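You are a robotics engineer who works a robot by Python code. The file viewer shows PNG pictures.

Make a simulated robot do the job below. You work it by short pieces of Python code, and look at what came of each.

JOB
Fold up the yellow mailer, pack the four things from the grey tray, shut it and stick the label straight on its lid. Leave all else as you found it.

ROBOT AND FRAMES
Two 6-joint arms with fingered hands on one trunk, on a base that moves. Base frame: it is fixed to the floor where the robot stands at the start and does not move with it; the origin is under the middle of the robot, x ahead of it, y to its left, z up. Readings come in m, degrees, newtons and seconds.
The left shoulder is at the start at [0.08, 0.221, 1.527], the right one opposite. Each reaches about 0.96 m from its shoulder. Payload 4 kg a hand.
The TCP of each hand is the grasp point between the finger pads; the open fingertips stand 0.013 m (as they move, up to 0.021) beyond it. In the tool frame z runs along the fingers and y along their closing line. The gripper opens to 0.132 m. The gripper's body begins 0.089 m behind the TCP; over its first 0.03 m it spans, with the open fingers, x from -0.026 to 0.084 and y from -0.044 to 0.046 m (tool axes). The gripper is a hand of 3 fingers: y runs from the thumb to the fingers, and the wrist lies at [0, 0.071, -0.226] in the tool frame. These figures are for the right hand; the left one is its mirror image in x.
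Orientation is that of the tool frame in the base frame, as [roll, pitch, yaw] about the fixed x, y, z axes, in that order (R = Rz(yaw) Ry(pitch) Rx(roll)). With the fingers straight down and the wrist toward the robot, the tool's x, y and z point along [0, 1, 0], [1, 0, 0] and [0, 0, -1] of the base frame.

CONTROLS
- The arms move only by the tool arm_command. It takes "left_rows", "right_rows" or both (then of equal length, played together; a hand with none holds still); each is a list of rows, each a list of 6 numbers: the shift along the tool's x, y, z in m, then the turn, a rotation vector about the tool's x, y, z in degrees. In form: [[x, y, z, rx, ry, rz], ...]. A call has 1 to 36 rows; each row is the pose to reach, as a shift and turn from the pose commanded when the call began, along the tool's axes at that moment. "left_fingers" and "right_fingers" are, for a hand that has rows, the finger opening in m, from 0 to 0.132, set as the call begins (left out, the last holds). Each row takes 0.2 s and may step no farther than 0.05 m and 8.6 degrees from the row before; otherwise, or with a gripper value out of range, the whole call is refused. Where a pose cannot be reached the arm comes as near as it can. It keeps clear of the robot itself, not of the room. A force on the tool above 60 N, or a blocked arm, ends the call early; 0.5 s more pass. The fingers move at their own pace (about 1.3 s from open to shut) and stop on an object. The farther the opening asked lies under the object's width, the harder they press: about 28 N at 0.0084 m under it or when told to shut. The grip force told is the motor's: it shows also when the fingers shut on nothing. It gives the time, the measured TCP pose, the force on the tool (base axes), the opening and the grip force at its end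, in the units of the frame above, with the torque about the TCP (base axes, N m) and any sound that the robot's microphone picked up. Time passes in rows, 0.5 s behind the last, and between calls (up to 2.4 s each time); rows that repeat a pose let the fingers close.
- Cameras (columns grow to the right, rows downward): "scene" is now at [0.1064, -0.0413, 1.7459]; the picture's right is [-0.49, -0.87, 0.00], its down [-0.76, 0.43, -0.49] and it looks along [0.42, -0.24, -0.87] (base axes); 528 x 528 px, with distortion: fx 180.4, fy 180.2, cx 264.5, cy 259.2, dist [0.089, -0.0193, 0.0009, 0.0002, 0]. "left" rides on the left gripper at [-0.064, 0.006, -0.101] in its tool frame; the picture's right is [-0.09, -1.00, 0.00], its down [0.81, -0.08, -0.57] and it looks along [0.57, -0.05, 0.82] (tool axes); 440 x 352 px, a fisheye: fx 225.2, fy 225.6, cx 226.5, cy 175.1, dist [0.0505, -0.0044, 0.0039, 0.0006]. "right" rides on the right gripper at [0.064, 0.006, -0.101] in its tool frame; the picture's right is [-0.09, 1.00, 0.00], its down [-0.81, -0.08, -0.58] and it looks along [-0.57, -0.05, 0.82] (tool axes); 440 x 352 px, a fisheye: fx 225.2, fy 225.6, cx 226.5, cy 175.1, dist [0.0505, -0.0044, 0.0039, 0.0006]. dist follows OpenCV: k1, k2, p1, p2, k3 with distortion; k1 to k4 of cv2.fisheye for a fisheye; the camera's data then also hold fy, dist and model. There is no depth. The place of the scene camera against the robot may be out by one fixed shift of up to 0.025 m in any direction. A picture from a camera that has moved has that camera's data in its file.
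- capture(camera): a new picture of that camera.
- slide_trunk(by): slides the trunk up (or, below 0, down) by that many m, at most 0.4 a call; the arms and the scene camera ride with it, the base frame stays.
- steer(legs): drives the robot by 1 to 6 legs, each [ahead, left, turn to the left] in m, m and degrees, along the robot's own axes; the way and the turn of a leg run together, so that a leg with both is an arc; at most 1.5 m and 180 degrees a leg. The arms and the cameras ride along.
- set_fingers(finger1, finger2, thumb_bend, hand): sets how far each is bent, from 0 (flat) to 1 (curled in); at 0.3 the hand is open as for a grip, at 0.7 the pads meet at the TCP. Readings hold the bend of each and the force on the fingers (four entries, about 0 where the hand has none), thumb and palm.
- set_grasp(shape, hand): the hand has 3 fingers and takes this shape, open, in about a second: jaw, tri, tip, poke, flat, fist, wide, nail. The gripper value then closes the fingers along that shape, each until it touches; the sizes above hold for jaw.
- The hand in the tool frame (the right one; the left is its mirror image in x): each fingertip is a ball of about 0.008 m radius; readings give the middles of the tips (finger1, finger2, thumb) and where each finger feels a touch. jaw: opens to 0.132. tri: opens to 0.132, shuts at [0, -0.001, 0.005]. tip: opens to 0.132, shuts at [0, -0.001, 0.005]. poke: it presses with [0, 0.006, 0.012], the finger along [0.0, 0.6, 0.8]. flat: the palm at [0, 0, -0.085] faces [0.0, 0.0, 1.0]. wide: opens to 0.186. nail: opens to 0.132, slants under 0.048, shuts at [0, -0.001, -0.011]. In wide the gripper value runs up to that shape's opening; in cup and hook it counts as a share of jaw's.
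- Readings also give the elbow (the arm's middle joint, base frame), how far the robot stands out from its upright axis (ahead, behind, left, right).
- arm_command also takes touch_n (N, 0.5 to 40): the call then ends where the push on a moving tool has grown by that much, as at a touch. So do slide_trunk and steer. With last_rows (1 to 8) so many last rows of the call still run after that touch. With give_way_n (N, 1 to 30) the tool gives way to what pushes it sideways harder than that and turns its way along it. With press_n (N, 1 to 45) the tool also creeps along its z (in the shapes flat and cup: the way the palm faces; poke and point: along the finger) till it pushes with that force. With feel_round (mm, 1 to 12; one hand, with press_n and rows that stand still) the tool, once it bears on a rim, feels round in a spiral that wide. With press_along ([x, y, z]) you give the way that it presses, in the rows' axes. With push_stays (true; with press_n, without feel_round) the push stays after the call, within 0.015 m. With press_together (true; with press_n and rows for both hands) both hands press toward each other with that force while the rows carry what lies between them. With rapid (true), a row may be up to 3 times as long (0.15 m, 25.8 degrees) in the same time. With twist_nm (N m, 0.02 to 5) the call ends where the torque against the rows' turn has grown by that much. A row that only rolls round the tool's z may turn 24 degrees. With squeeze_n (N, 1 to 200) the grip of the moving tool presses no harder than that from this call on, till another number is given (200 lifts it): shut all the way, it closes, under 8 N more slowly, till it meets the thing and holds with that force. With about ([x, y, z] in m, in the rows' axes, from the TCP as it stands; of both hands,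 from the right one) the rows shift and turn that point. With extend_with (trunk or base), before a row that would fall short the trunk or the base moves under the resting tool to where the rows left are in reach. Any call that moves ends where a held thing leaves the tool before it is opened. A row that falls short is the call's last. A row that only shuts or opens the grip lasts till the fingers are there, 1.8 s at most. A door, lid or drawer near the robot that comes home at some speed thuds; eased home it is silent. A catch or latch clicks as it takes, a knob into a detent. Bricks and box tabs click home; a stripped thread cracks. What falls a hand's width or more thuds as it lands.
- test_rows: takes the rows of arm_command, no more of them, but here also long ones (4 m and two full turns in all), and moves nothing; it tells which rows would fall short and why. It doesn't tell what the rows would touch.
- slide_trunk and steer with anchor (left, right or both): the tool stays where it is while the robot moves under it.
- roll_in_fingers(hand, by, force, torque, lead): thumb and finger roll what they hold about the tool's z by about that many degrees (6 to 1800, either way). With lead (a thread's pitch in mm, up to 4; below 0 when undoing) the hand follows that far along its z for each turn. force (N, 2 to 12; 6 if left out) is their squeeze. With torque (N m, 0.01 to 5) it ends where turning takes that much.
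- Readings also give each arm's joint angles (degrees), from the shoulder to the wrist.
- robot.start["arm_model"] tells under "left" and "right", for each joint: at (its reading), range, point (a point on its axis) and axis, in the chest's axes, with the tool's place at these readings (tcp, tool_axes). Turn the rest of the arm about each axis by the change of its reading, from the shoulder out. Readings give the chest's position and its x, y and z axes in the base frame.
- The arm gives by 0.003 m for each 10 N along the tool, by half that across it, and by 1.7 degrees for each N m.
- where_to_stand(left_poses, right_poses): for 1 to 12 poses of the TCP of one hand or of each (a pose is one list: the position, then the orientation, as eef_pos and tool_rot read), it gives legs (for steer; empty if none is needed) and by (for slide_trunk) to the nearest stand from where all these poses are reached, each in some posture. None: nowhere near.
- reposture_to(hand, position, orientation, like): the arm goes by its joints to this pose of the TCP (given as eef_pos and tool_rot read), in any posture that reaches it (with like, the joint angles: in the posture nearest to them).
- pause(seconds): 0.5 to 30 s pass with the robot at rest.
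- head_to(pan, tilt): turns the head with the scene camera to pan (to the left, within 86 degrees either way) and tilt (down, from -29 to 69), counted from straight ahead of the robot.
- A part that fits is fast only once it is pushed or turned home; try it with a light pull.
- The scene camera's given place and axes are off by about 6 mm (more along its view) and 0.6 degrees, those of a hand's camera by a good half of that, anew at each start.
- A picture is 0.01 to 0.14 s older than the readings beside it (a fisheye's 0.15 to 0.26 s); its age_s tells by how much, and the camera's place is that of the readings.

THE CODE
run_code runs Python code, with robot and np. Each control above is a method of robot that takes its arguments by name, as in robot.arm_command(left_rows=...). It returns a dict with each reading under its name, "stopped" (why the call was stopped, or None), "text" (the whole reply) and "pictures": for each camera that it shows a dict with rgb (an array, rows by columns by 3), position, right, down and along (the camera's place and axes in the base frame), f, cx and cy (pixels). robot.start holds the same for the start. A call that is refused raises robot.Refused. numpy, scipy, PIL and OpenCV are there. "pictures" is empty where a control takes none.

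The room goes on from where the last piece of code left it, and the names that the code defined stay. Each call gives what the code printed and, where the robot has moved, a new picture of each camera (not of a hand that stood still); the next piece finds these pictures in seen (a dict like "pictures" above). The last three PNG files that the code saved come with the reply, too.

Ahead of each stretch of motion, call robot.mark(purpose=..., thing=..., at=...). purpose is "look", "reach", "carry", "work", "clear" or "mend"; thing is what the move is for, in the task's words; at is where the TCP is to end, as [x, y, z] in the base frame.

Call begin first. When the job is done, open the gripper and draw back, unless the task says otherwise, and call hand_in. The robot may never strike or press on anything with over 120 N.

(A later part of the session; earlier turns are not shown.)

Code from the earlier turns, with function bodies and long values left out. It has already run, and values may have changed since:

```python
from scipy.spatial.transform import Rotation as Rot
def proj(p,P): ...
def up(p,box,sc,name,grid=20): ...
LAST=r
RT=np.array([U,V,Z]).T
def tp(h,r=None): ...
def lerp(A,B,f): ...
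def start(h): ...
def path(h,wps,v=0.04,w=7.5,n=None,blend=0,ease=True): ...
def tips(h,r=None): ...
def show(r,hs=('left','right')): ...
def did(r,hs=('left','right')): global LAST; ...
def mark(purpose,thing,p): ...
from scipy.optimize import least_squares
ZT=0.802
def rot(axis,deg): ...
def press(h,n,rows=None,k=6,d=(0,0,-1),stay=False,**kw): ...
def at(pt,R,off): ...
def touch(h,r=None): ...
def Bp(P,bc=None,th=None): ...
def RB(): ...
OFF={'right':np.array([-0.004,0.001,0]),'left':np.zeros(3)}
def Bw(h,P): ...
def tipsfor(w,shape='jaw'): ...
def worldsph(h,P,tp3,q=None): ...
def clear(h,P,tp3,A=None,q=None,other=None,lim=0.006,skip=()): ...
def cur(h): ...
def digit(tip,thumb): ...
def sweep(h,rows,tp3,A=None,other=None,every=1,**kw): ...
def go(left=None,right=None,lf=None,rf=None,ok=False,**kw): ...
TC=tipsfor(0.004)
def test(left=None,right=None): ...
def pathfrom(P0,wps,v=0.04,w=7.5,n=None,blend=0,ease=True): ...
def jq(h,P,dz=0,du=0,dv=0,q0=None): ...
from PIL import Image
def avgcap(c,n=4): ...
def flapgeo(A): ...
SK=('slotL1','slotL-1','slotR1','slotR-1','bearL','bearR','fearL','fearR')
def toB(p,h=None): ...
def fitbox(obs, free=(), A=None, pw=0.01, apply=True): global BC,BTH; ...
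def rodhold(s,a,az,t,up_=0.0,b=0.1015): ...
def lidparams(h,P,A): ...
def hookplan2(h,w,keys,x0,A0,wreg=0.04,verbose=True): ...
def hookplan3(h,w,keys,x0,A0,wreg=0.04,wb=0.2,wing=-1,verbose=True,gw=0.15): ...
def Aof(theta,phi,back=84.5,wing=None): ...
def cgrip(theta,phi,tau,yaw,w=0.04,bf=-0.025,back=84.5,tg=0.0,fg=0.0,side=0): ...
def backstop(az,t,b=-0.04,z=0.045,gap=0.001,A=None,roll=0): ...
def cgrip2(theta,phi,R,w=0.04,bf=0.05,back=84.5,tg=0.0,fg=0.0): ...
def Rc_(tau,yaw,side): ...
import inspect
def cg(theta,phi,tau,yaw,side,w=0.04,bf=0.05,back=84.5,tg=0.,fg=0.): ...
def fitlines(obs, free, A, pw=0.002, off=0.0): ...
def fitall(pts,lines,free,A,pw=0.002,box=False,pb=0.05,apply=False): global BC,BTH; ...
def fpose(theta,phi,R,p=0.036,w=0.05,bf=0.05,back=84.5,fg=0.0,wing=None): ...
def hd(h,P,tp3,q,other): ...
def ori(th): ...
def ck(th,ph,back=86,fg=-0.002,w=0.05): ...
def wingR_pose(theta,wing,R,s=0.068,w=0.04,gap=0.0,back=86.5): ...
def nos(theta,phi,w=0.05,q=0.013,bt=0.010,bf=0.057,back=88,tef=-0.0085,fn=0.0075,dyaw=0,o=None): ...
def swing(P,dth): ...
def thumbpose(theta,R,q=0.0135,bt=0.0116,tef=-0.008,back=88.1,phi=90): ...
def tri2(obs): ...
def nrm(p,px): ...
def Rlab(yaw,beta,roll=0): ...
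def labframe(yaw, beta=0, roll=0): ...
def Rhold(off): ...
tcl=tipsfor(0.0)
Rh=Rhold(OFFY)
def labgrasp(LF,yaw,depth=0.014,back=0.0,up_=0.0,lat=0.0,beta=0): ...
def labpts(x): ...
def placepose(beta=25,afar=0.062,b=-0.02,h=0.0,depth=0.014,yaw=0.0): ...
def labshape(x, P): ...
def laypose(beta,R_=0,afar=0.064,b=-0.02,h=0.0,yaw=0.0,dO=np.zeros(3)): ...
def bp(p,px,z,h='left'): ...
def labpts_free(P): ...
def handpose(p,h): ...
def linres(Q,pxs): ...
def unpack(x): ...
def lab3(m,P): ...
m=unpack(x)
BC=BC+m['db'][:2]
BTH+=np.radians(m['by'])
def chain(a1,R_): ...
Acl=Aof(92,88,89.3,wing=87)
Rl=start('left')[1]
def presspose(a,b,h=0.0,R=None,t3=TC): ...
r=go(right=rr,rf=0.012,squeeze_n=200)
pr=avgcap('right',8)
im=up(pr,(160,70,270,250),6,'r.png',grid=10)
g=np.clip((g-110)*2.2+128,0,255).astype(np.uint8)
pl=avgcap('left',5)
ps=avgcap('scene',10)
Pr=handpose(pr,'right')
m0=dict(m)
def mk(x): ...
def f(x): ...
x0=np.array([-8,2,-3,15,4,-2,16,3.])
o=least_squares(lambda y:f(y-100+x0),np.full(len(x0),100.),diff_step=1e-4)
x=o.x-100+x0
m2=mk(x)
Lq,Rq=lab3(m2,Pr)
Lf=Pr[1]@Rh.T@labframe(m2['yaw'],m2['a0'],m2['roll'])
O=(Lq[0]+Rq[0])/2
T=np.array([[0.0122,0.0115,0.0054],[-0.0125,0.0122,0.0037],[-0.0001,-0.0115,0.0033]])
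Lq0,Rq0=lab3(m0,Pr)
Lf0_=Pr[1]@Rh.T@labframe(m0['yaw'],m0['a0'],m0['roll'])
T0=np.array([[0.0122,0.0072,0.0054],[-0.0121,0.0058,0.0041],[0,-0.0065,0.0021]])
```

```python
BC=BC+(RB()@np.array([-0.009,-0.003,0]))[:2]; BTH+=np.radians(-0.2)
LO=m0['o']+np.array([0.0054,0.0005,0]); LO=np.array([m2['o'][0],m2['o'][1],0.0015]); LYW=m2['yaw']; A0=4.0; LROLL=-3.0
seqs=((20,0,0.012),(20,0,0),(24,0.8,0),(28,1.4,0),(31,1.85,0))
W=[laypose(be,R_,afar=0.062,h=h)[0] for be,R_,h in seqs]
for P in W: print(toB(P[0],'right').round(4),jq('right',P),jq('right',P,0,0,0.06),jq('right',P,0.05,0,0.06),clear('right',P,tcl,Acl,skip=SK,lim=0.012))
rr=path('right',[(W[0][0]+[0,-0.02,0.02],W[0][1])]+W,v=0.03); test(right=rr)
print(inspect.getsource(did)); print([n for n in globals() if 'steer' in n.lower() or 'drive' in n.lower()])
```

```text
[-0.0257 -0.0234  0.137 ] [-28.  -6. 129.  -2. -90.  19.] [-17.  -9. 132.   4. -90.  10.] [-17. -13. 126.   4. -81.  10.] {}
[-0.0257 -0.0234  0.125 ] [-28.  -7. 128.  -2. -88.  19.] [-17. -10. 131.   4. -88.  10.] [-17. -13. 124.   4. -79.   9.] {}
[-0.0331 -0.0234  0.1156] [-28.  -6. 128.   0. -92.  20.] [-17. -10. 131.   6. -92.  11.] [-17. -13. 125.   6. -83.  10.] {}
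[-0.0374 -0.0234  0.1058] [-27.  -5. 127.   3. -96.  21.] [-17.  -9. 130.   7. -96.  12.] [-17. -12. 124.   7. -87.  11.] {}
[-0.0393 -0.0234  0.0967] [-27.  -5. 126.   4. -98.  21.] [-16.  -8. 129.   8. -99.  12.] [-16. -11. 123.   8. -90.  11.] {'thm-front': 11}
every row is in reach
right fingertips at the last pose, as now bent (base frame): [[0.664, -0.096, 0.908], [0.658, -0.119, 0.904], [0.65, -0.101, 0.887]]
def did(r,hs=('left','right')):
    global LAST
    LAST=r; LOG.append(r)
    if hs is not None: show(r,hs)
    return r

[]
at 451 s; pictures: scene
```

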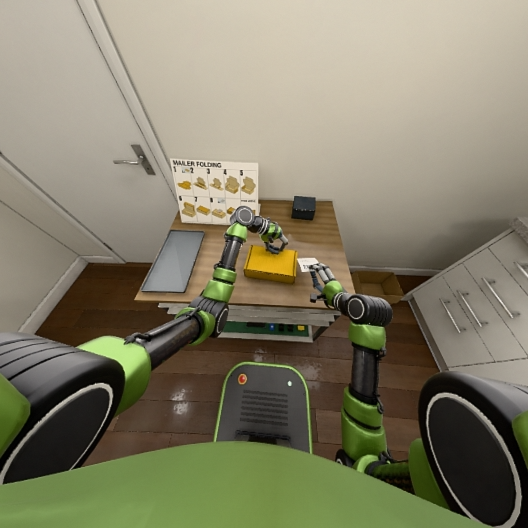

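```python
Ph,c,e,an=laypose(20,0,afar=0.062,h=0.02)
p0=start('right'); via=((p0[0]+Ph[0])/2+[0,0,0.008],lerp(p0,Ph,0.5)[1])
rr=[p0]*3+path('right',[via,Ph],v=0.02,blend=10); rr+=[rr[-1]]
Pw=(Bw('left',[0.045,0.04,0.0638+0.013+0.06]),Rl); pl0=tp('left')
ll=pathfrom(pl0,[(pl0[0]+[0,0.003,0.025],Rl),Pw],v=0.02,blend=5)
nL,cL,rL=worldsph('left',Pw,TC)
for P in rr[3::2]:
    c,e=labpts_free(P); D=np.vstack([np.linspace(c[i],c[i+1],5)+e*s for i in range(3) for s in (-.039,-.02,0,.02,.039)])
    print(P[0].round(3),'far',toB(c[-1],'right').round(3),'to left hand %.3f'%(np.linalg.norm(D[:,None]-cL,axis=-1)-rL).min())
mark('mend','label',Ph[0])
r=go(left=ll,right=rr,rf=0.0,squeeze_n=9,ok=True); print(touch('right'))
```

```text
[ 0.604 -0.     0.947] far [ 0.022 -0.132  0.092] to left hand 0.129
[0.62  0.032 0.951] far [ 0.033 -0.102  0.094] to left hand 0.098
[0.636 0.065 0.953] far [ 0.044 -0.072  0.094] to left hand 0.068
[0.651 0.098 0.949] far [ 0.054 -0.042  0.088] to left hand 0.042
[0.663 0.122 0.946] far [ 0.062 -0.02   0.083] to left hand 0.025
t 453.5 stopped: None
  > left joints allow a turn about the tool's z of: [30.0, -50.0]
  > right joints allow a turn about the tool's z of: [130.0, -200.0]
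  left p [0.7433 0.1792 0.9376] z [ 0.02 -0.34 -0.94] y [-0.06  0.94 -0.35] F [ 0.5 -0.  -0.1] w 0.0037 ff [0.1, 0.0, 0.0, 0.1, 0.0, 0.0] q [ -4.  27.  94.  60. -98. 122.]
     tips [[0.7546, 0.188, 0.9285], [0.7309, 0.1864, 0.9302], [0.744, 0.1673, 0.9374]]
  right p [0.6621 0.1196 0.9467] z [ 0.93  0.2  -0.3 ] y [ 0.33 -0.09  0.94] F [-0.4 -0.4 -0.6] w 0.0033 ff [2.5, 2.6, 0.0, 0.0, 4.3, 0.1] q [-28.  -6. 131.  -2. -91.  19.]
     tips [[0.6654, 0.1314, 0.9518], [0.6691, 0.1084, 0.9486], [0.6617, 0.1207, 0.9371]]
[([0.6624, 0.1314, 0.9455], [0.0113, -0.0021, 0.003]), ([0.6667, 0.1119, 0.9429], [-0.0088, -0.0014, 0.0039]), ([0.6639, 0.1202, 0.9441], [-0.0001, -0.0019, 0.0025])]
at 454 s; pictures: scene, right, left
```

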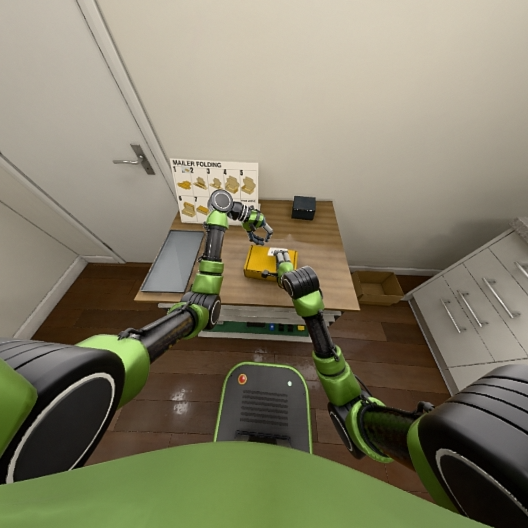

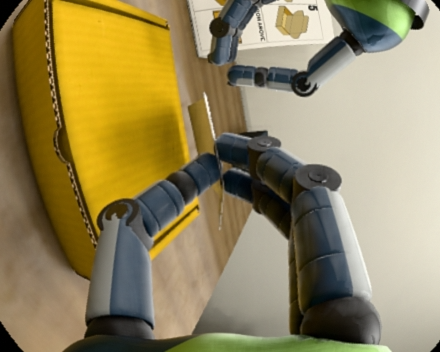

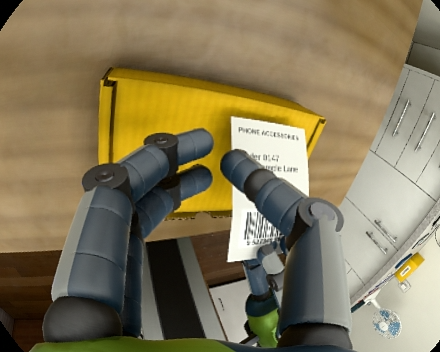

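```python
pl=avgcap('left',6); pr=avgcap('right',6)
up(pl,(80,55,340,295),4.2,'l.png',grid=10); up(pr,(10,0,270,330),3.3,'r.png',grid=10)
print([l for l in LAST['text'].split('\n') if 'right_f' in l.lower()])
```

```text
['right_ft_torque: [0.02, 0.01, -0.01]', 'right_finger_force: 8.9', 'right_finger forces: [2.5, 2.6, 0.0, 0.0, 4.3, 0.1]', 'right_fingertips: [[0.0117, 0.0048, 0.0039], [-0.0118, 0.0051, 0.0037], [-0.0003, -0.0093, 0.0027]]']
at 454 s; pictures: l.png, r.png
```

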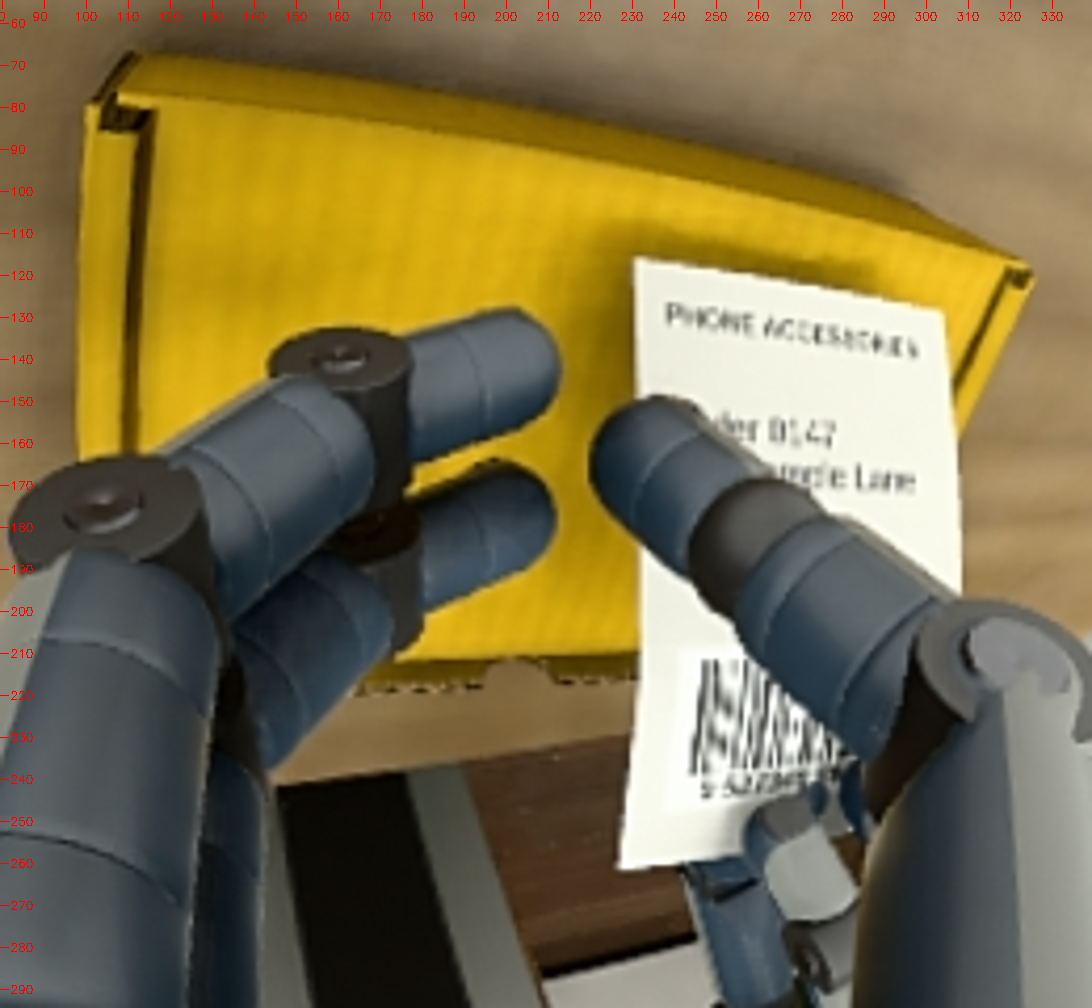

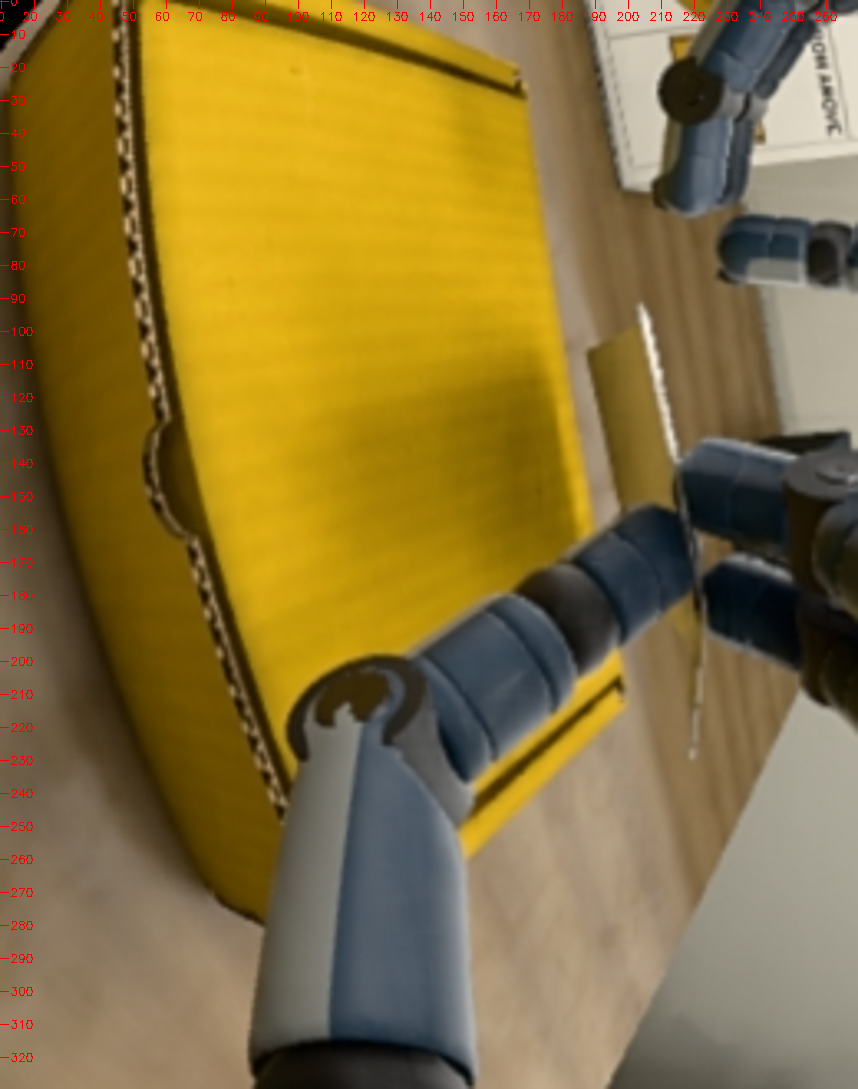

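```python
im=up(pr,(175,80,245,240),6.5,'r.png',grid=10)
g=im.astype(float); g=np.clip((g-100)*2.5+128,0,255).astype(np.uint8); Image.fromarray(np.hstack([im,g])).save('r.png')
up(pl,(215,105,325,275),6,'l.png',grid=10)
```

```text
at 454 s; pictures: r.png, l.png
```

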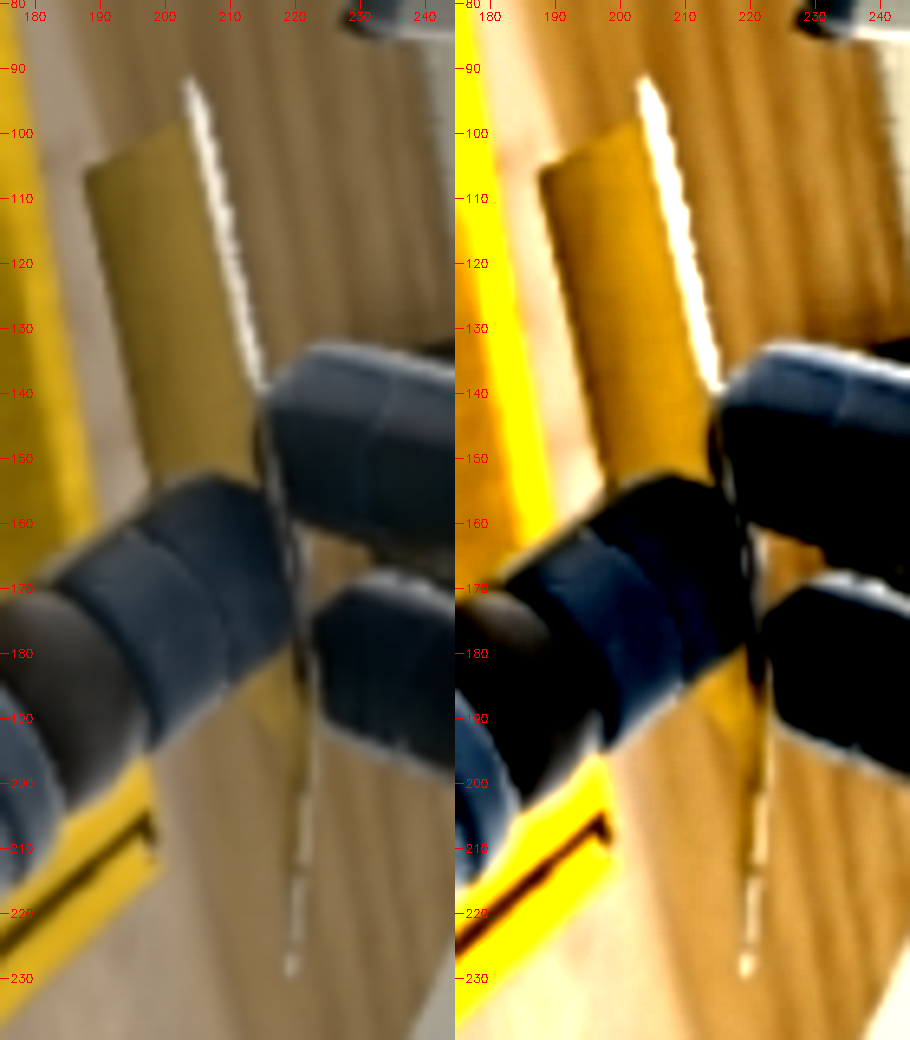

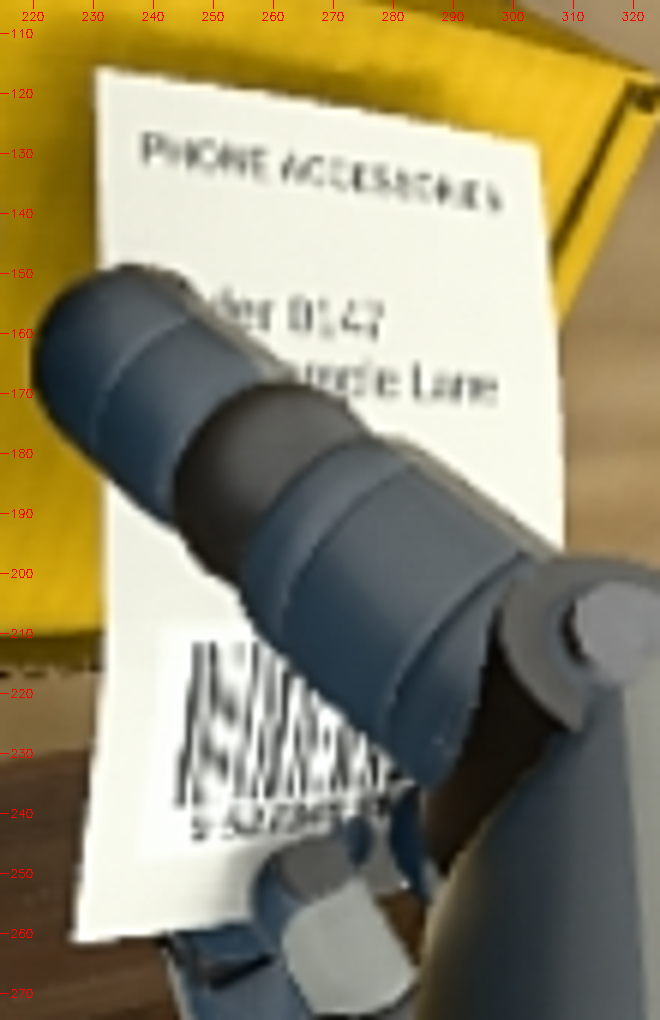

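```python
Pr=handpose(pr,'right'); print(Pr[0],start('right')[0])
def f(x):
    x=np.r_[x[:8],112.5,75.2,x[8:15],58.4,-60.5]; m=unpack(x); Lq,Rq=lab3(m,Pr)
    BX=lambda q:Bp(np.array(q,float).reshape(-1,3),BC+m['db'][:2],BTH+np.radians(m['by']))+OFF['right']+[0,0,m['db'][2]]
    R_=lambda q:proj(pr,np.reshape(q,(-1,3))@RT.T); L_=lambda q:proj(pl,(np.reshape(q,(-1,3))+m0['dl']+m['dl'])@RT.T)
    ln=lambda a,b:np.linspace(a,b,150); o=[]
    for q,px in ((Lq[0],(203.5,91.3)),(Lq[3],(187.5,106))): o+=list(R_(q)[0]-px)
    o+=linres(R_(ln(Lq[3],Rq[3])),[(193,132),(197.5,154)])+linres(R_(ln(Lq[0],Rq[0])),[(209,120),(220.5,175)])+linres(R_(ln(Lq[1],Rq[1])),[(208,104),(213.5,130)])
    for q,px in ((Lq[3],(230.4,115.8)),(Rq[3],(304,128.5)),(Lq[0],(226.8,261.5))): o+=list(L_(q)[0]-px)
    o+=linres(L_(ln(Lq[2],Lq[3])),[(231,147)])+linres(L_(ln(Lq[1],Lq[2])),[(231.7,195)])+linres(L_(ln(Rq[1],Rq[2])),[(308.5,190)])+linres(L_(ln(Lq[0],Rq[0])),[(255,258.3)])
    zf,af=m['zf'],m['af']; hl,hr=[0.069,0.0965,0.0632],[0.069,-0.0965,0.0632]; fl,fr=[af,0.0965,zf],[af,-0.0965,zf]
    for q,px in ((hl,(169.5,29)),(hr,(197,205)),([0.068,-0.1085,0.0635],(199,212)),([0.068,0.1085,0.0635],(166.5,19.5))): o+=list(0.7*(R_(BX(q))[0]-px))
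    fw=BX(ln([-0.0675,0.1,0.0625],[-0.0675,-0.1,0.0625]))
    o+=linres(R_(fw),[(46,20),(50,70),(58,120),(72,175),(92,240)])+linres(R_(BX(ln(fl,fr))),[(52.5,20),(57.5,80),(66,130),(80,180),(97,230)])
    o+=linres(L_(BX(ln(hl,hr))),[(117,77.5),(160,83),(200,89.5),(240,97),(280,106.5),(318,116)])+linres(L_(BX(ln(fl,fr))),[(175,212),(215,210.5)])+linres(L_(fw),[(175,218.5),(222,216.5)])
    for s,px in ((1,[(99.5,80),(98,120),(98,160)]),(-1,[(325.5,120),(316,141),(309,156)])): o+=linres(L_(BX(ln([0.069,s*0.1085,0.063],[-0.068,s*0.1085,0.063]))),px)
    return np.r_[o,0.3*x[10:16],0.3*(x[7]-2.5)]
x0=np.array([-4.4,2.6,0,11.5,4,-3,16,3,0,0,0,0,0,0,0.])
o=least_squares(lambda y:f(y-100+x0),np.full(len(x0),100.),diff_step=1e-4); x=o.x-100+x0; m3=unpack(np.r_[x[:8],112.5,75.2,x[8:15],58.4,-60.5]); print({k:np.round(v,4) for k,v in m3.items()}); print(o.fun.round(1))
Lq,Rq=lab3(m3,Pr); Rb=rot([0,0,1],np.degrees(BTH)+m3['by']); Ob=np.r_[BC+m3['db'][:2],ZT+OFF['right'][2]+m3['db'][2]]
print(((Lq-Ob)@Rb).round(4)); print(((Rq-Ob)@Rb).round(4))
```

```text
[0.6598 0.1197 0.946 ] [0.6621 0.1196 0.9467]
{'o': array([-0.0042,  0.0026, -0.0007]), 'yaw': np.float64(11.7188), 'a0': np.float64(4.4306), 'roll': np.float64(-5.4161), 'd1': np.float64(15.9607), 'd2': np.float64(2.0681), 'L': np.float64(0.1125), 'W': np.float64(0.0752), 'dl': array([ 0.0003, -0.0005, -0.    ]), 'db': array([0.002 , 0.0024, 0.0003]), 'by': np.float64(0.285), 'zf': np.float64(0.0584), 'af': np.float64(-0.0605)}
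[ 0.1  0.1 -0.2 -0.4 -0.1  0.2  0.3 -0.1  0.1 -0.3 -0.1  0.1  0.2  0.4 -0.3  0.1 -0.1 -0.1 -0.   0.7 -0.2  1.3  0.8 -1.7  0.6  0.2  0.8  0.6 -0.2 -0.3 -0.4
 -1.   1.5 -0.   0.3  0.5 -0.7 -0.8 -0.3  0.1  0.3  0.1  0.3 -0.3  0.4  0.2 -0.5 -0.3  0.5 -0.3 -0.5  0.2  0.  -0.1  0.1 -0.2 -0.   0.6  0.7  0.1 -0.1]
[[-0.0346  0.0123  0.1434]
 [-0.0004  0.0124  0.1282]
 [ 0.0284  0.0121  0.1042]
 [ 0.0563  0.0117  0.0791]]
[[-0.033  -0.0628  0.1464]
 [ 0.0012 -0.0627  0.1312]
 [ 0.03   -0.063   0.1071]
 [ 0.0579 -0.0634  0.0821]]
at 454 s; pictures: none, as the robot has not moved
```

```python
LO=m3['o'].copy(); LYW=m3['yaw']; A0=m3['a0']; LROLL=m3['roll']; BC=BC+m3['db'][:2]; BTH+=np.radians(m3['by']); OFF['right']=OFF['right']+[0,0,m3['db'][2]]; OFF['left']=OFF['right']+m0['dl']+m3['dl']
W=[]
for be,R_,h in ((20,0,0.006),(20.5,0,0),(22.5,0.5,0),(25,1,0),(28,1.5,0),(31,2.0,0)):
    P,c,e,an=laypose(be,R_,afar=0.0632,h=h); W.append(P); print(be,R_,an,toB(P[0],'right').round(4),jq('right',P),clear('right',P,tipsfor(0.012),Acl,skip=SK,lim=0.012))
rr=path('right',W,v=0.006,w=3); rr+=[rr[-1]]; print(len(rr))
d=RB()@np.array([-np.cos(np.radians(10)),0,np.sin(np.radians(10))])
test(right=rr+[(W[-1][0]+0.03*d,W[-1][1])])
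```

```text
20 0 (np.float64(24.4), np.float64(39.9), np.float64(43.2)) [-0.0235 -0.0235  0.1337] [-28.  -6. 128.  -1. -88.  21.] {}
20.5 0 (np.float64(24.9), np.float64(40.3), np.float64(43.6)) [-0.023  -0.0235  0.1283] [-28.  -6. 128.  -1. -88.  21.] {}
22.5 0.5 (np.float64(26.9), np.float64(35.3), np.float64(35.3)) [-0.028  -0.0235  0.1226] [-28.  -6. 128.   0. -90.  22.] {}
25 1 (np.float64(29.4), np.float64(29.3), np.float64(25.2)) [-0.0326 -0.0235  0.1149] [-28.  -6. 128.   2. -92.  23.] {}
28 1.5 (np.float64(32.4), np.float64(22.5), np.float64(13.8)) [-0.0361 -0.0235  0.1054] [-28.  -6. 127.   3. -94.  23.] {}
31 2.0 (np.float64(35.4), np.float64(15.2), np.float64(1.7)) [-0.0377 -0.0235  0.0945] [-27.  -5. 126.   5. -96.  23.] {'thm-front': 5, 'thm-lid': 12, 'thm-flap': 11}
12
every row is in reach
right fingertips at the last pose, as now bent (base frame): [[0.639, -0.078, 0.906], [0.634, -0.101, 0.901], [0.63, -0.085, 0.892]]
at 454 s; pictures: scene
```

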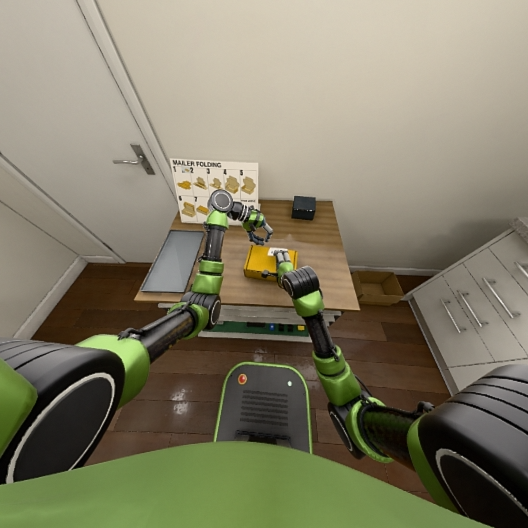

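```python
mark('mend','label',W[-1][0])
r=go(right=rr); print(touch('right'))
```

```text
t 456.2 stopped: None
  > right joints allow a turn about the tool's z of: [140.0, -210.0]
  right p [0.654  0.1267 0.8975] z [ 0.86  0.2  -0.47] y [ 0.5  -0.16  0.85] F [-0.4 -0.6 -0.5] w 0.0033 ff [2.6, 2.5, 0.1, 0.0, 4.3, 0.0] q [-27.  -5. 126.   5. -96.  24.]
     tips [[0.6586, 0.138, 0.9026], [0.6609, 0.1152, 0.8973], [0.6517, 0.1284, 0.8883]]
[([0.6548, 0.1385, 0.8974], [0.0113, -0.0016, 0.0031]), ([0.6579, 0.1181, 0.892], [-0.01, -0.0013, 0.0042]), ([0.6562, 0.1276, 0.8937], [-0.0002, -0.0023, 0.0039])]
at 456 s; pictures: scene, right
```

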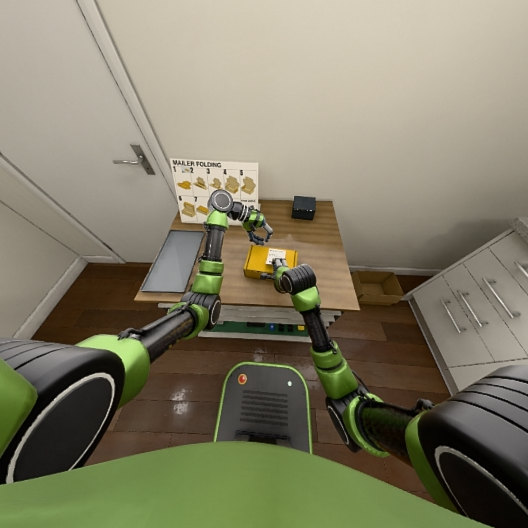

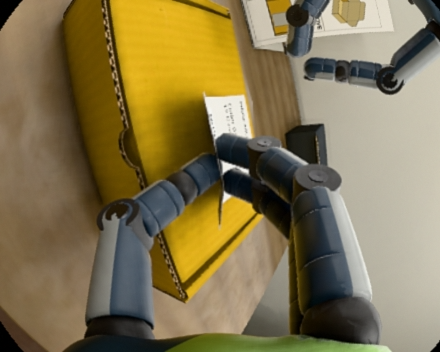

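```python
pl=avgcap('left',6); pr=avgcap('right',6)
up(pl,(170,70,340,280),5,'l.png',grid=10); up(pr,(60,20,300,290),3.8,'r.png',grid=10)
print(handpose(pr,'right')[0],W[-1][0])
```

```text
[0.6506 0.1273 0.8956] [0.653  0.1257 0.8962]
at 456 s; pictures: l.png, r.png
```

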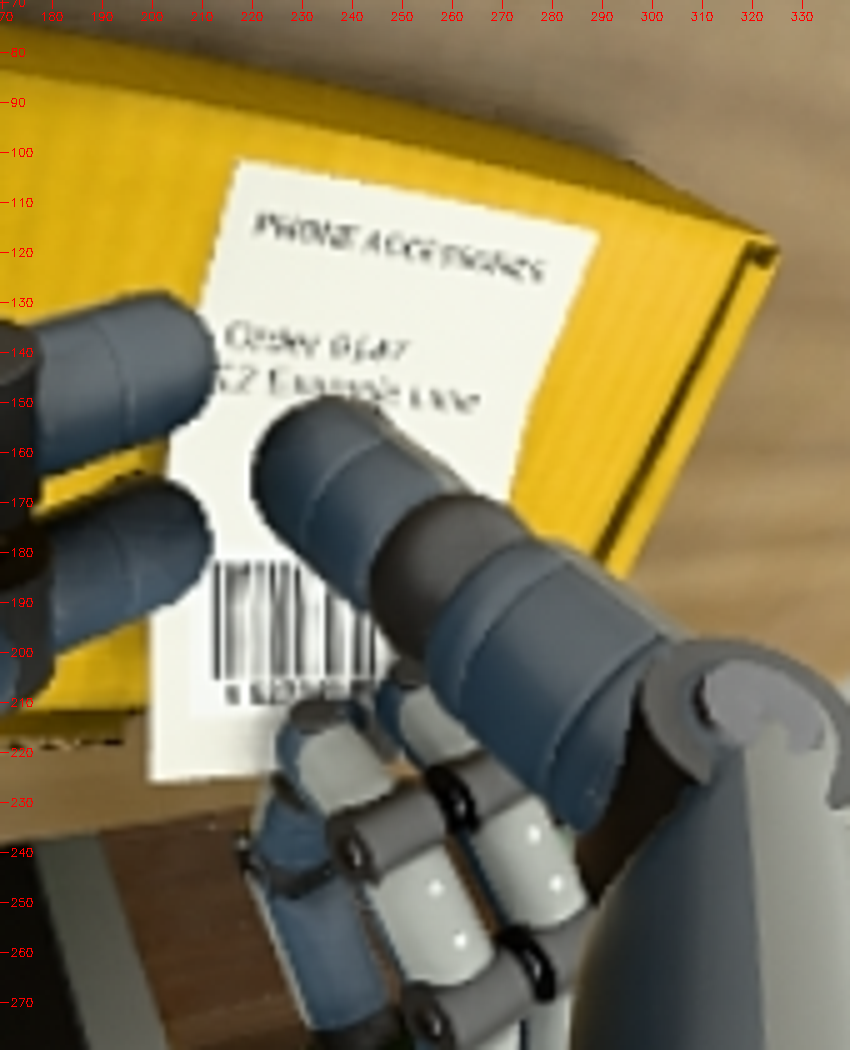

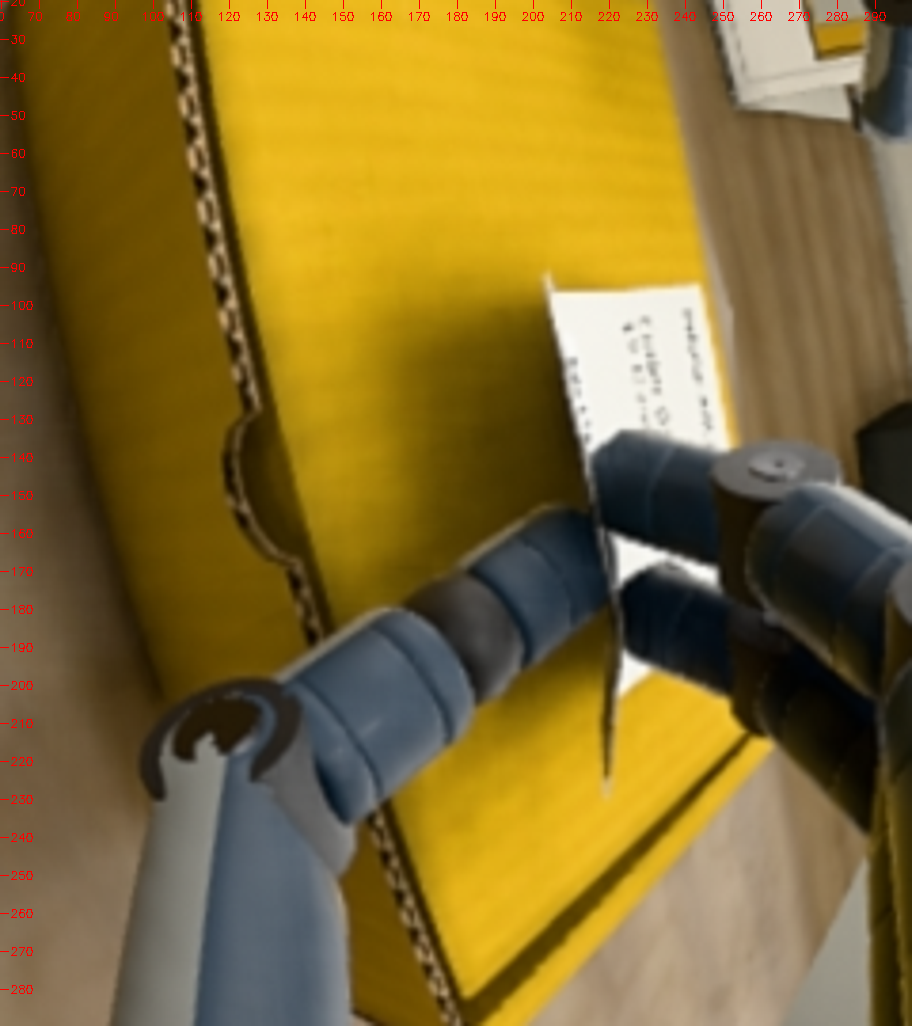

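```python
far=bp(pl,[(217,101.3),(253,107.5),(289.4,116)],0.0633); print('far edge',far.round(4).tolist(),np.degrees(np.arctan(np.polyfit(far[:,1],far[:,0],1)[0])))
hb=bp(pl,[(117,77.5),(160,83),(200,89.5),(240,97),(280,106.5),(318,116)],0.0633); print('hinge',hb.round(4).tolist(),np.degrees(np.arctan(np.polyfit(hb[:,1],hb[:,0],1)[0])))
print('right edge',bp(pl,[(289.4,116),(283,132),(276.5,147)],0.063).round(4).tolist(),'left',bp(pl,[(217,101.3),(210,127)],0.063).round(4).tolist())
assert abs(far[:,0].mean()-0.0608)<0.003
bl=far[[0,2],1].mean(); print(bl)
Rl2=Rot.from_rotvec(RB()@np.array([0,-1.,0])*np.radians(5)).as_matrix()@Rl
Pa=presspose(0.039,bl,0.018,Rl2); Pb=presspose(0.039,bl,0.001,Rl2)
print([toB(t,'left').round(4).tolist() for t in Pb[0]+TC@Pb[1].T],hd('left',Pb,TC,jq('left',Pb),cur('right')))
ll=path('left',[Pa,Pb],v=0.016,blend=5)
mark('reach','label',Pb[0])
r=go(left=ll,ok=True)
mark('work','label',Pb[0]-[0,0,0.005])
r=press('left',18,k=6,stay=True); print(touch('left')); show(r,['right'])
```

```text
far edge [[0.0618, 0.019], [0.0624, -0.0148], [0.0619, -0.0568]] -0.05560440628609603
hinge [[0.0693, 0.0967], [0.069, 0.0658], [0.0688, 0.0351], [0.069, 0.0003], [0.0687, -0.042], [0.0694, -0.094]] -0.02841418224079745
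right edge [[0.0619, -0.0571], [0.0445, -0.0572], [0.0275, -0.0567]] left [[0.0618, 0.0188], [0.039, 0.0189]]
-0.018936466761575323
[[0.0273, -0.0211, 0.072], [0.0507, -0.0167, 0.0741], [0.0418, -0.038, 0.0816]] (np.float64(0.044), 'f1m', 'f1t')
t 458.1 stopped: None
  > left joints allow a turn about the tool's z of: [50.0, -50.0]
  left p [0.7324 0.1123 0.8867] z [ 0.1  -0.35 -0.93] y [-0.03  0.93 -0.36] F [ 0.5  0.5 -0.2] w 0.0037 ff [0.1, 0.0, 0.0, 0.1, 0.0, 0.0] q [-12.  22.  93.  56. -86. 115.]
     tips [[0.7446, 0.1208, 0.8785], [0.7208, 0.1194, 0.8782], [0.7331, 0.1003, 0.8867]]
t 460.0 stopped: None
  > left joints allow a turn about the tool's z of: [50.0, -50.0]
  left p [0.7338 0.1135 0.8789] z [ 0.11 -0.36 -0.93] y [-0.03  0.93 -0.36] F [-2.8  4.8 20.1] w 0.0032 ff [7.0, 13.4, 0.1, 0.0, 0.0, 0.0] q [-11.  22.  92.  56. -85. 114.]
     tips [[0.7462, 0.12, 0.8732], [0.722, 0.1171, 0.8732], [0.7344, 0.1015, 0.879]]
[([0.7423, 0.1141, 0.866], [-0.0073, 0.005, 0.0127]), ([0.7204, 0.1131, 0.8642], [0.0147, 0.0053, 0.0123]), None]
t 460.0 stopped: None
  > left joints allow a turn about the tool's z of: [50.0, -50.0]
  right p [0.6532 0.1278 0.8957] z [ 0.86  0.21 -0.47] y [ 0.5  -0.16  0.85] F [ 0.5 -0.1 -0.1] w 0.0031 ff [2.3, 3.0, 0.1, 0.0, 4.6, 0.0] q [-27.  -4. 125.   5. -96.  24.]
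     tips [[0.6578, 0.1391, 0.9008], [0.6601, 0.1163, 0.8955], [0.6508, 0.1295, 0.8865]]
at 460 s; pictures: scene, left
```

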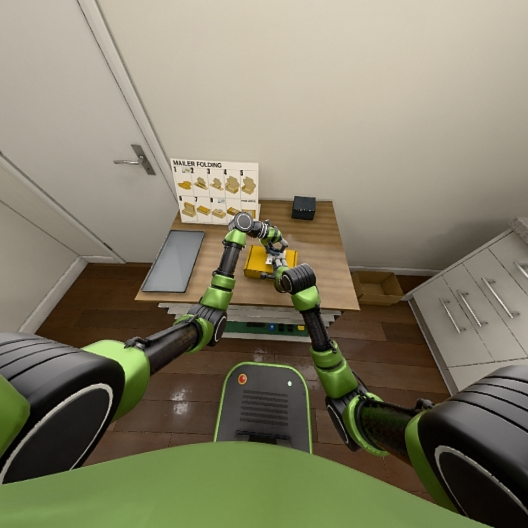

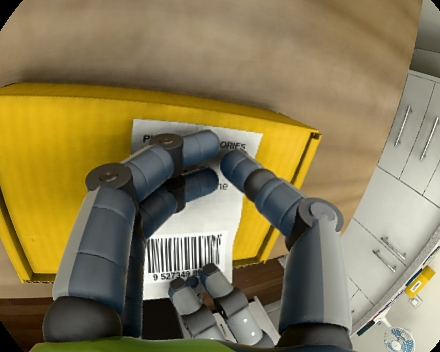

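```python
P0=start('right'); P1=(P0[0]+[0,0,0.0015],P0[1])
mark('clear','label',P1[0])
r=go(right=[P0,P0,P1],rf=0.013); print(touch('right')); show(r,['left']); print([l for l in r['text'].split('\n') if 'right_f' in l.lower() or 'mean force' in l.lower()])
```

```text
t 461.8 stopped: None
  > right joints allow a turn about the tool's z of: [140.0, -210.0]
  right p [0.6527 0.127  0.8957] z [ 0.86  0.2  -0.47] y [ 0.5  -0.16  0.85] F [-0.1 -1.3 -0.6] w 0.0111 ff [0.0, 0.1, 0.1, 0.0, 0.7, 0.1] q [-27.  -4. 125.   5. -96.  24.]
     tips [[0.6594, 0.1383, 0.9038], [0.6621, 0.1141, 0.8986], [0.6486, 0.13, 0.8818]]
[None, None, ([0.6515, 0.129, 0.8899], [0.0007, -0.0059, 0.0021])]
t 461.8 stopped: None
  > right joints allow a turn about the tool's z of: [140.0, -210.0]
  left p [0.7319 0.1111 0.8827] z [ 0.11 -0.36 -0.93] y [-0.03  0.93 -0.37] F [-2.4 -0.8 19.3] w 0.0032 ff [7.0, 12.4, 0.0, 0.0, 0.0, 0.1] q [-12.  22.  92.  56. -85. 114.]
     tips [[0.7439, 0.1195, 0.8754], [0.72, 0.1172, 0.8744], [0.7325, 0.0991, 0.8828]]
['right_ft_torque: [-0.02, 0.04, 0.01]', 'right_finger_force: 0.1', 'right_finger forces: [0.0, 0.1, 0.1, 0.0, 0.7, 0.1]', 'right_fingertips: [[0.0123, 0.0084, 0.0043], [-0.0126, 0.0092, 0.0041], [0.0, -0.0144, 0.0036]]']
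at 462 s; pictures: scene, right
```

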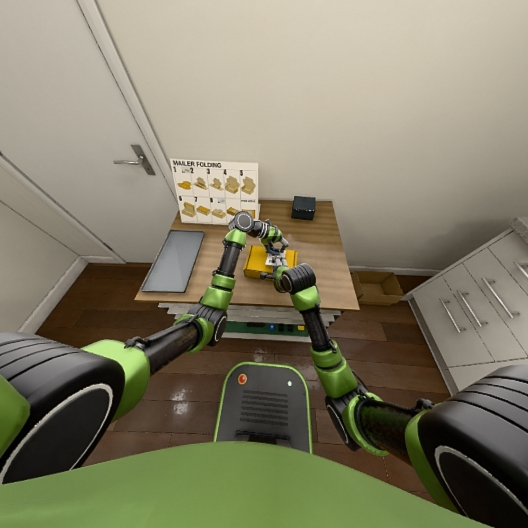

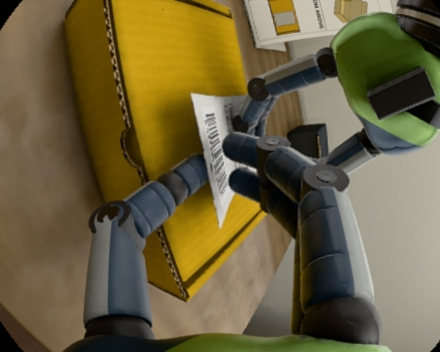

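```python
P0=start('right'); d=RB()@np.array([-np.cos(np.radians(9)),0,np.sin(np.radians(9))])
rr=[(P0[0]+s*d,P0[1]) for s in np.arange(0.003,0.0245,0.003)]
sweep('right',rr,tipsfor(0.016),Acl,skip=SK,lim=0.004)
mark('clear','label',rr[-1][0])
r=go(right=rr,touch_n=7,ok=True); print(touch('right')); show(r,['left'])
```

```text
right rows 8 err 0.0000 margin 18 jump 0 q end [-29.  -7. 129.   4. -97.  26.]
t 463.0 stopped: stopped in row 4 (right hand): the force on the tool changed by as much as was asked; the commanded pose now lies on the row's line, as far along as the tool got
  > right joints allow a turn about the tool's z of: [140.0, -210.0]
  > stopped in row 4 (right hand): the force on the tool changed by as much as was asked; the commanded pose now lies on the row's line, as far along as the tool got
  right p [0.6509 0.1278 0.8986] z [ 0.86  0.21 -0.47] y [ 0.5  -0.16  0.85] F [-0.1  1.8 -0.4] w 0.0114 ff [0.0, 0.0, 0.0, 0.0, 0.3, 0.0] q [-27.  -5. 126.   5. -96.  24.]
     tips [[0.6576, 0.1392, 0.9067], [0.6603, 0.115, 0.9015], [0.6462, 0.13, 0.8857]]
[None, None, ([0.6495, 0.13, 0.8938], [0.0011, -0.0051, 0.0015])]
t 463.0 stopped: stopped in row 4 (right hand): the force on the tool changed by as much as was asked; the commanded pose now lies on the row's line, as far along as the tool got
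  > right joints allow a turn about the tool's z of: [140.0, -210.0]
  > stopped in row 4 (right hand): the force on the tool changed by as much as was asked; the commanded pose now lies on the row's line, as far along as the tool got
  left p [0.732  0.1116 0.8837] z [ 0.11 -0.36 -0.93] y [-0.03  0.93 -0.37] F [-1.9 -3.5 18.2] w 0.0039 ff [5.0, 13.5, 0.1, 0.0, 0.0, 0.1] q [-12.  22.  92.  56. -85. 114.]
     tips [[0.7439, 0.1214, 0.8757], [0.7198, 0.1185, 0.874], [0.7327, 0.0996, 0.8838]]
at 463 s; pictures: scene
```

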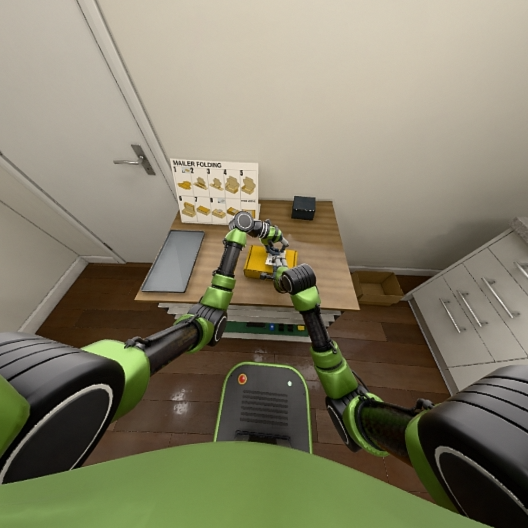

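```python
pl=avgcap('left',5); pr=avgcap('right',5)
up(pl,(60,70,340,310),3.8,'l.png'); up(pr,(60,0,330,310),3.4,'r.png')
```

```text
at 463 s; pictures: l.png, r.png
```

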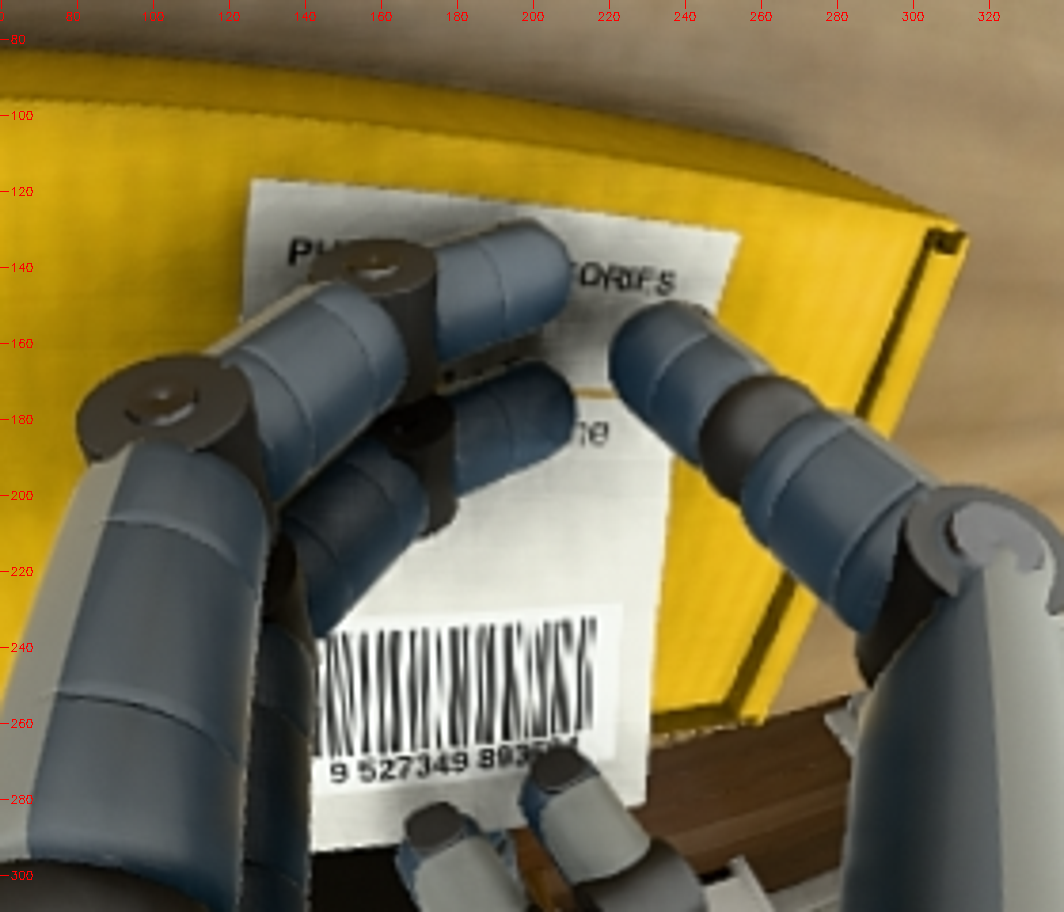

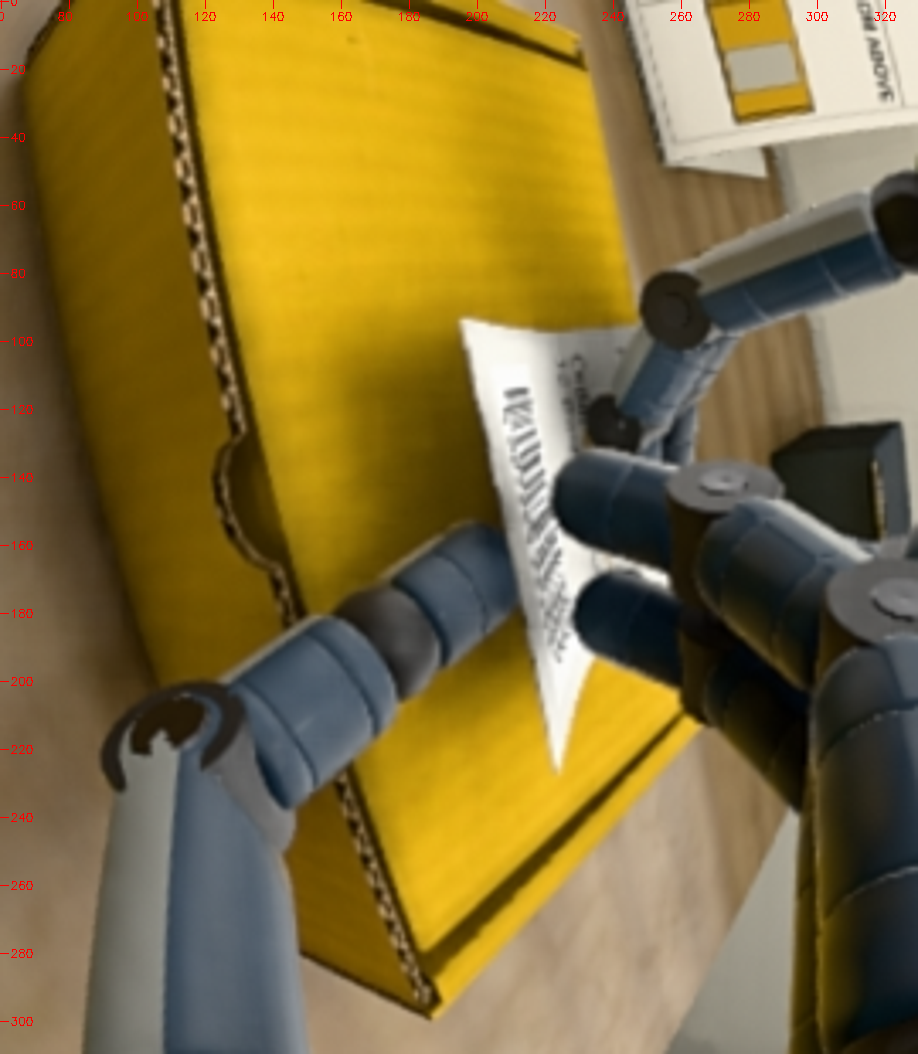

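```python
for w_ in (0.012,0.03,0.05,0.065,0.08,0.1):
    J=digit(tipsfor(w_)[2],True); v=J[-1]-J[-2]; print(w_,J[-2].round(4),round(np.degrees(np.arctan2(v[1],v[2])),1))
P0=start('right'); Tn=tips('right')[2]; Tl=(Tn-P0[0])@P0[1]; print(P0[0],tp('right')[0],Tl.round(4),toB(Tn,'right').round(4))
print('far edge',bp(pl,[(125.5,117),(190,122.5),(254.5,131)],0.0633).round(4).tolist(),'hinge',bp(pl,[(65,95.5),(130,100),(200,108),(260,118.5),(303,127)],0.0633).round(4).tolist())
WOP=0.07; Tend=tipsfor(WOP)[2]+[0,-0.001,0]
ax=P0[1][:,0]; ax=RB()@np.array([0,1.,0])
rr=[];TT=[]
for k,(f_,dp) in enumerate(((0.36,1.5),(0.70,3.5),(1,6),(1,8.5),(1,11),(1,12.5),(1,12.5))):
    R=Rot.from_rotvec(ax*np.radians(dp)).as_matrix()@P0[1]; tl=Tl+(Tend-Tl)*f_
    roll=np.radians(24*f_+dp); c=Tn+RB()@np.array([-0.93,0,0.0])*0.008*roll*0.6+[0,0,-0.002*k/6]
    rr.append(at(c,R,tl)); t3_=tipsfor(0.012+(WOP-0.012)*f_); t3_[2]=tl; TT.append(t3_)
for P,t_ in zip(rr,TT): print(P[0].round(4),jq('right',P),clear('right',P,t_,Acl,jq('right',P),other=cur('left'),skip=SK,lim=0.015))
test(right=rr+[(rr[-1][0]+0.03*d,rr[-1][1])])
```

```text
0.012 [ 0.     -0.0459 -0.0413] 34.5
0.03 [ 0.     -0.0515 -0.0435] 30.3
0.05 [ 0.     -0.0564 -0.0461] 24.3
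0.065 [ 0.     -0.0593 -0.048 ] 19.1
0.08 [ 0.     -0.0614 -0.0495] 13.2
0.1 [ 0.     -0.0629 -0.0508] 4.3
[0.6509 0.1278 0.8986] [0.6509 0.1278 0.8986] [-0.0005 -0.0137  0.0024] [-0.045  -0.0201  0.084 ]
far edge [[0.0588, 0.0191], [0.0589, -0.0149], [0.0586, -0.056]] hinge [[0.0677, 0.0499], [0.0675, 0.0177], [0.0675, -0.0188], [0.067, -0.0574], [0.0669, -0.0941]]
[0.6558 0.1257 0.9081] [ -26.   -3.  126.    7. -100.   23.] {'thm-front': 12}
[0.6612 0.1237 0.9162] [ -25.   -0.  126.    8. -104.   24.] {'thm-front': 15, 'OTHER f1m-palm': 19}
[0.6669 0.1218 0.9227] [ -23.    2.  125.   10. -108.   24.] {'OTHER f1m-palm': 5}
[0.6683 0.1216 0.9213] [ -23.    4.  124.   12. -111.   25.] {'OTHER f1m-palm': 4}
[0.6697 0.1214 0.9198] [ -22.    5.  123.   13. -113.   25.] {'OTHER f1m-palm': 2}
[0.6705 0.1213 0.9188] [ -21.    6.  122.   14. -115.   26.] {'OTHER f1m-palm': 2}
[0.6705 0.1213 0.9184] [ -21.    6.  122.   14. -115.   26.] {'OTHER f1m-palm': 2}
every row is in reach
right fingertips at the last pose, as now bent (base frame): [[0.657, -0.092, 0.929], [0.651, -0.115, 0.923], [0.64, -0.094, 0.911]]
at 463 s; pictures: scene
```

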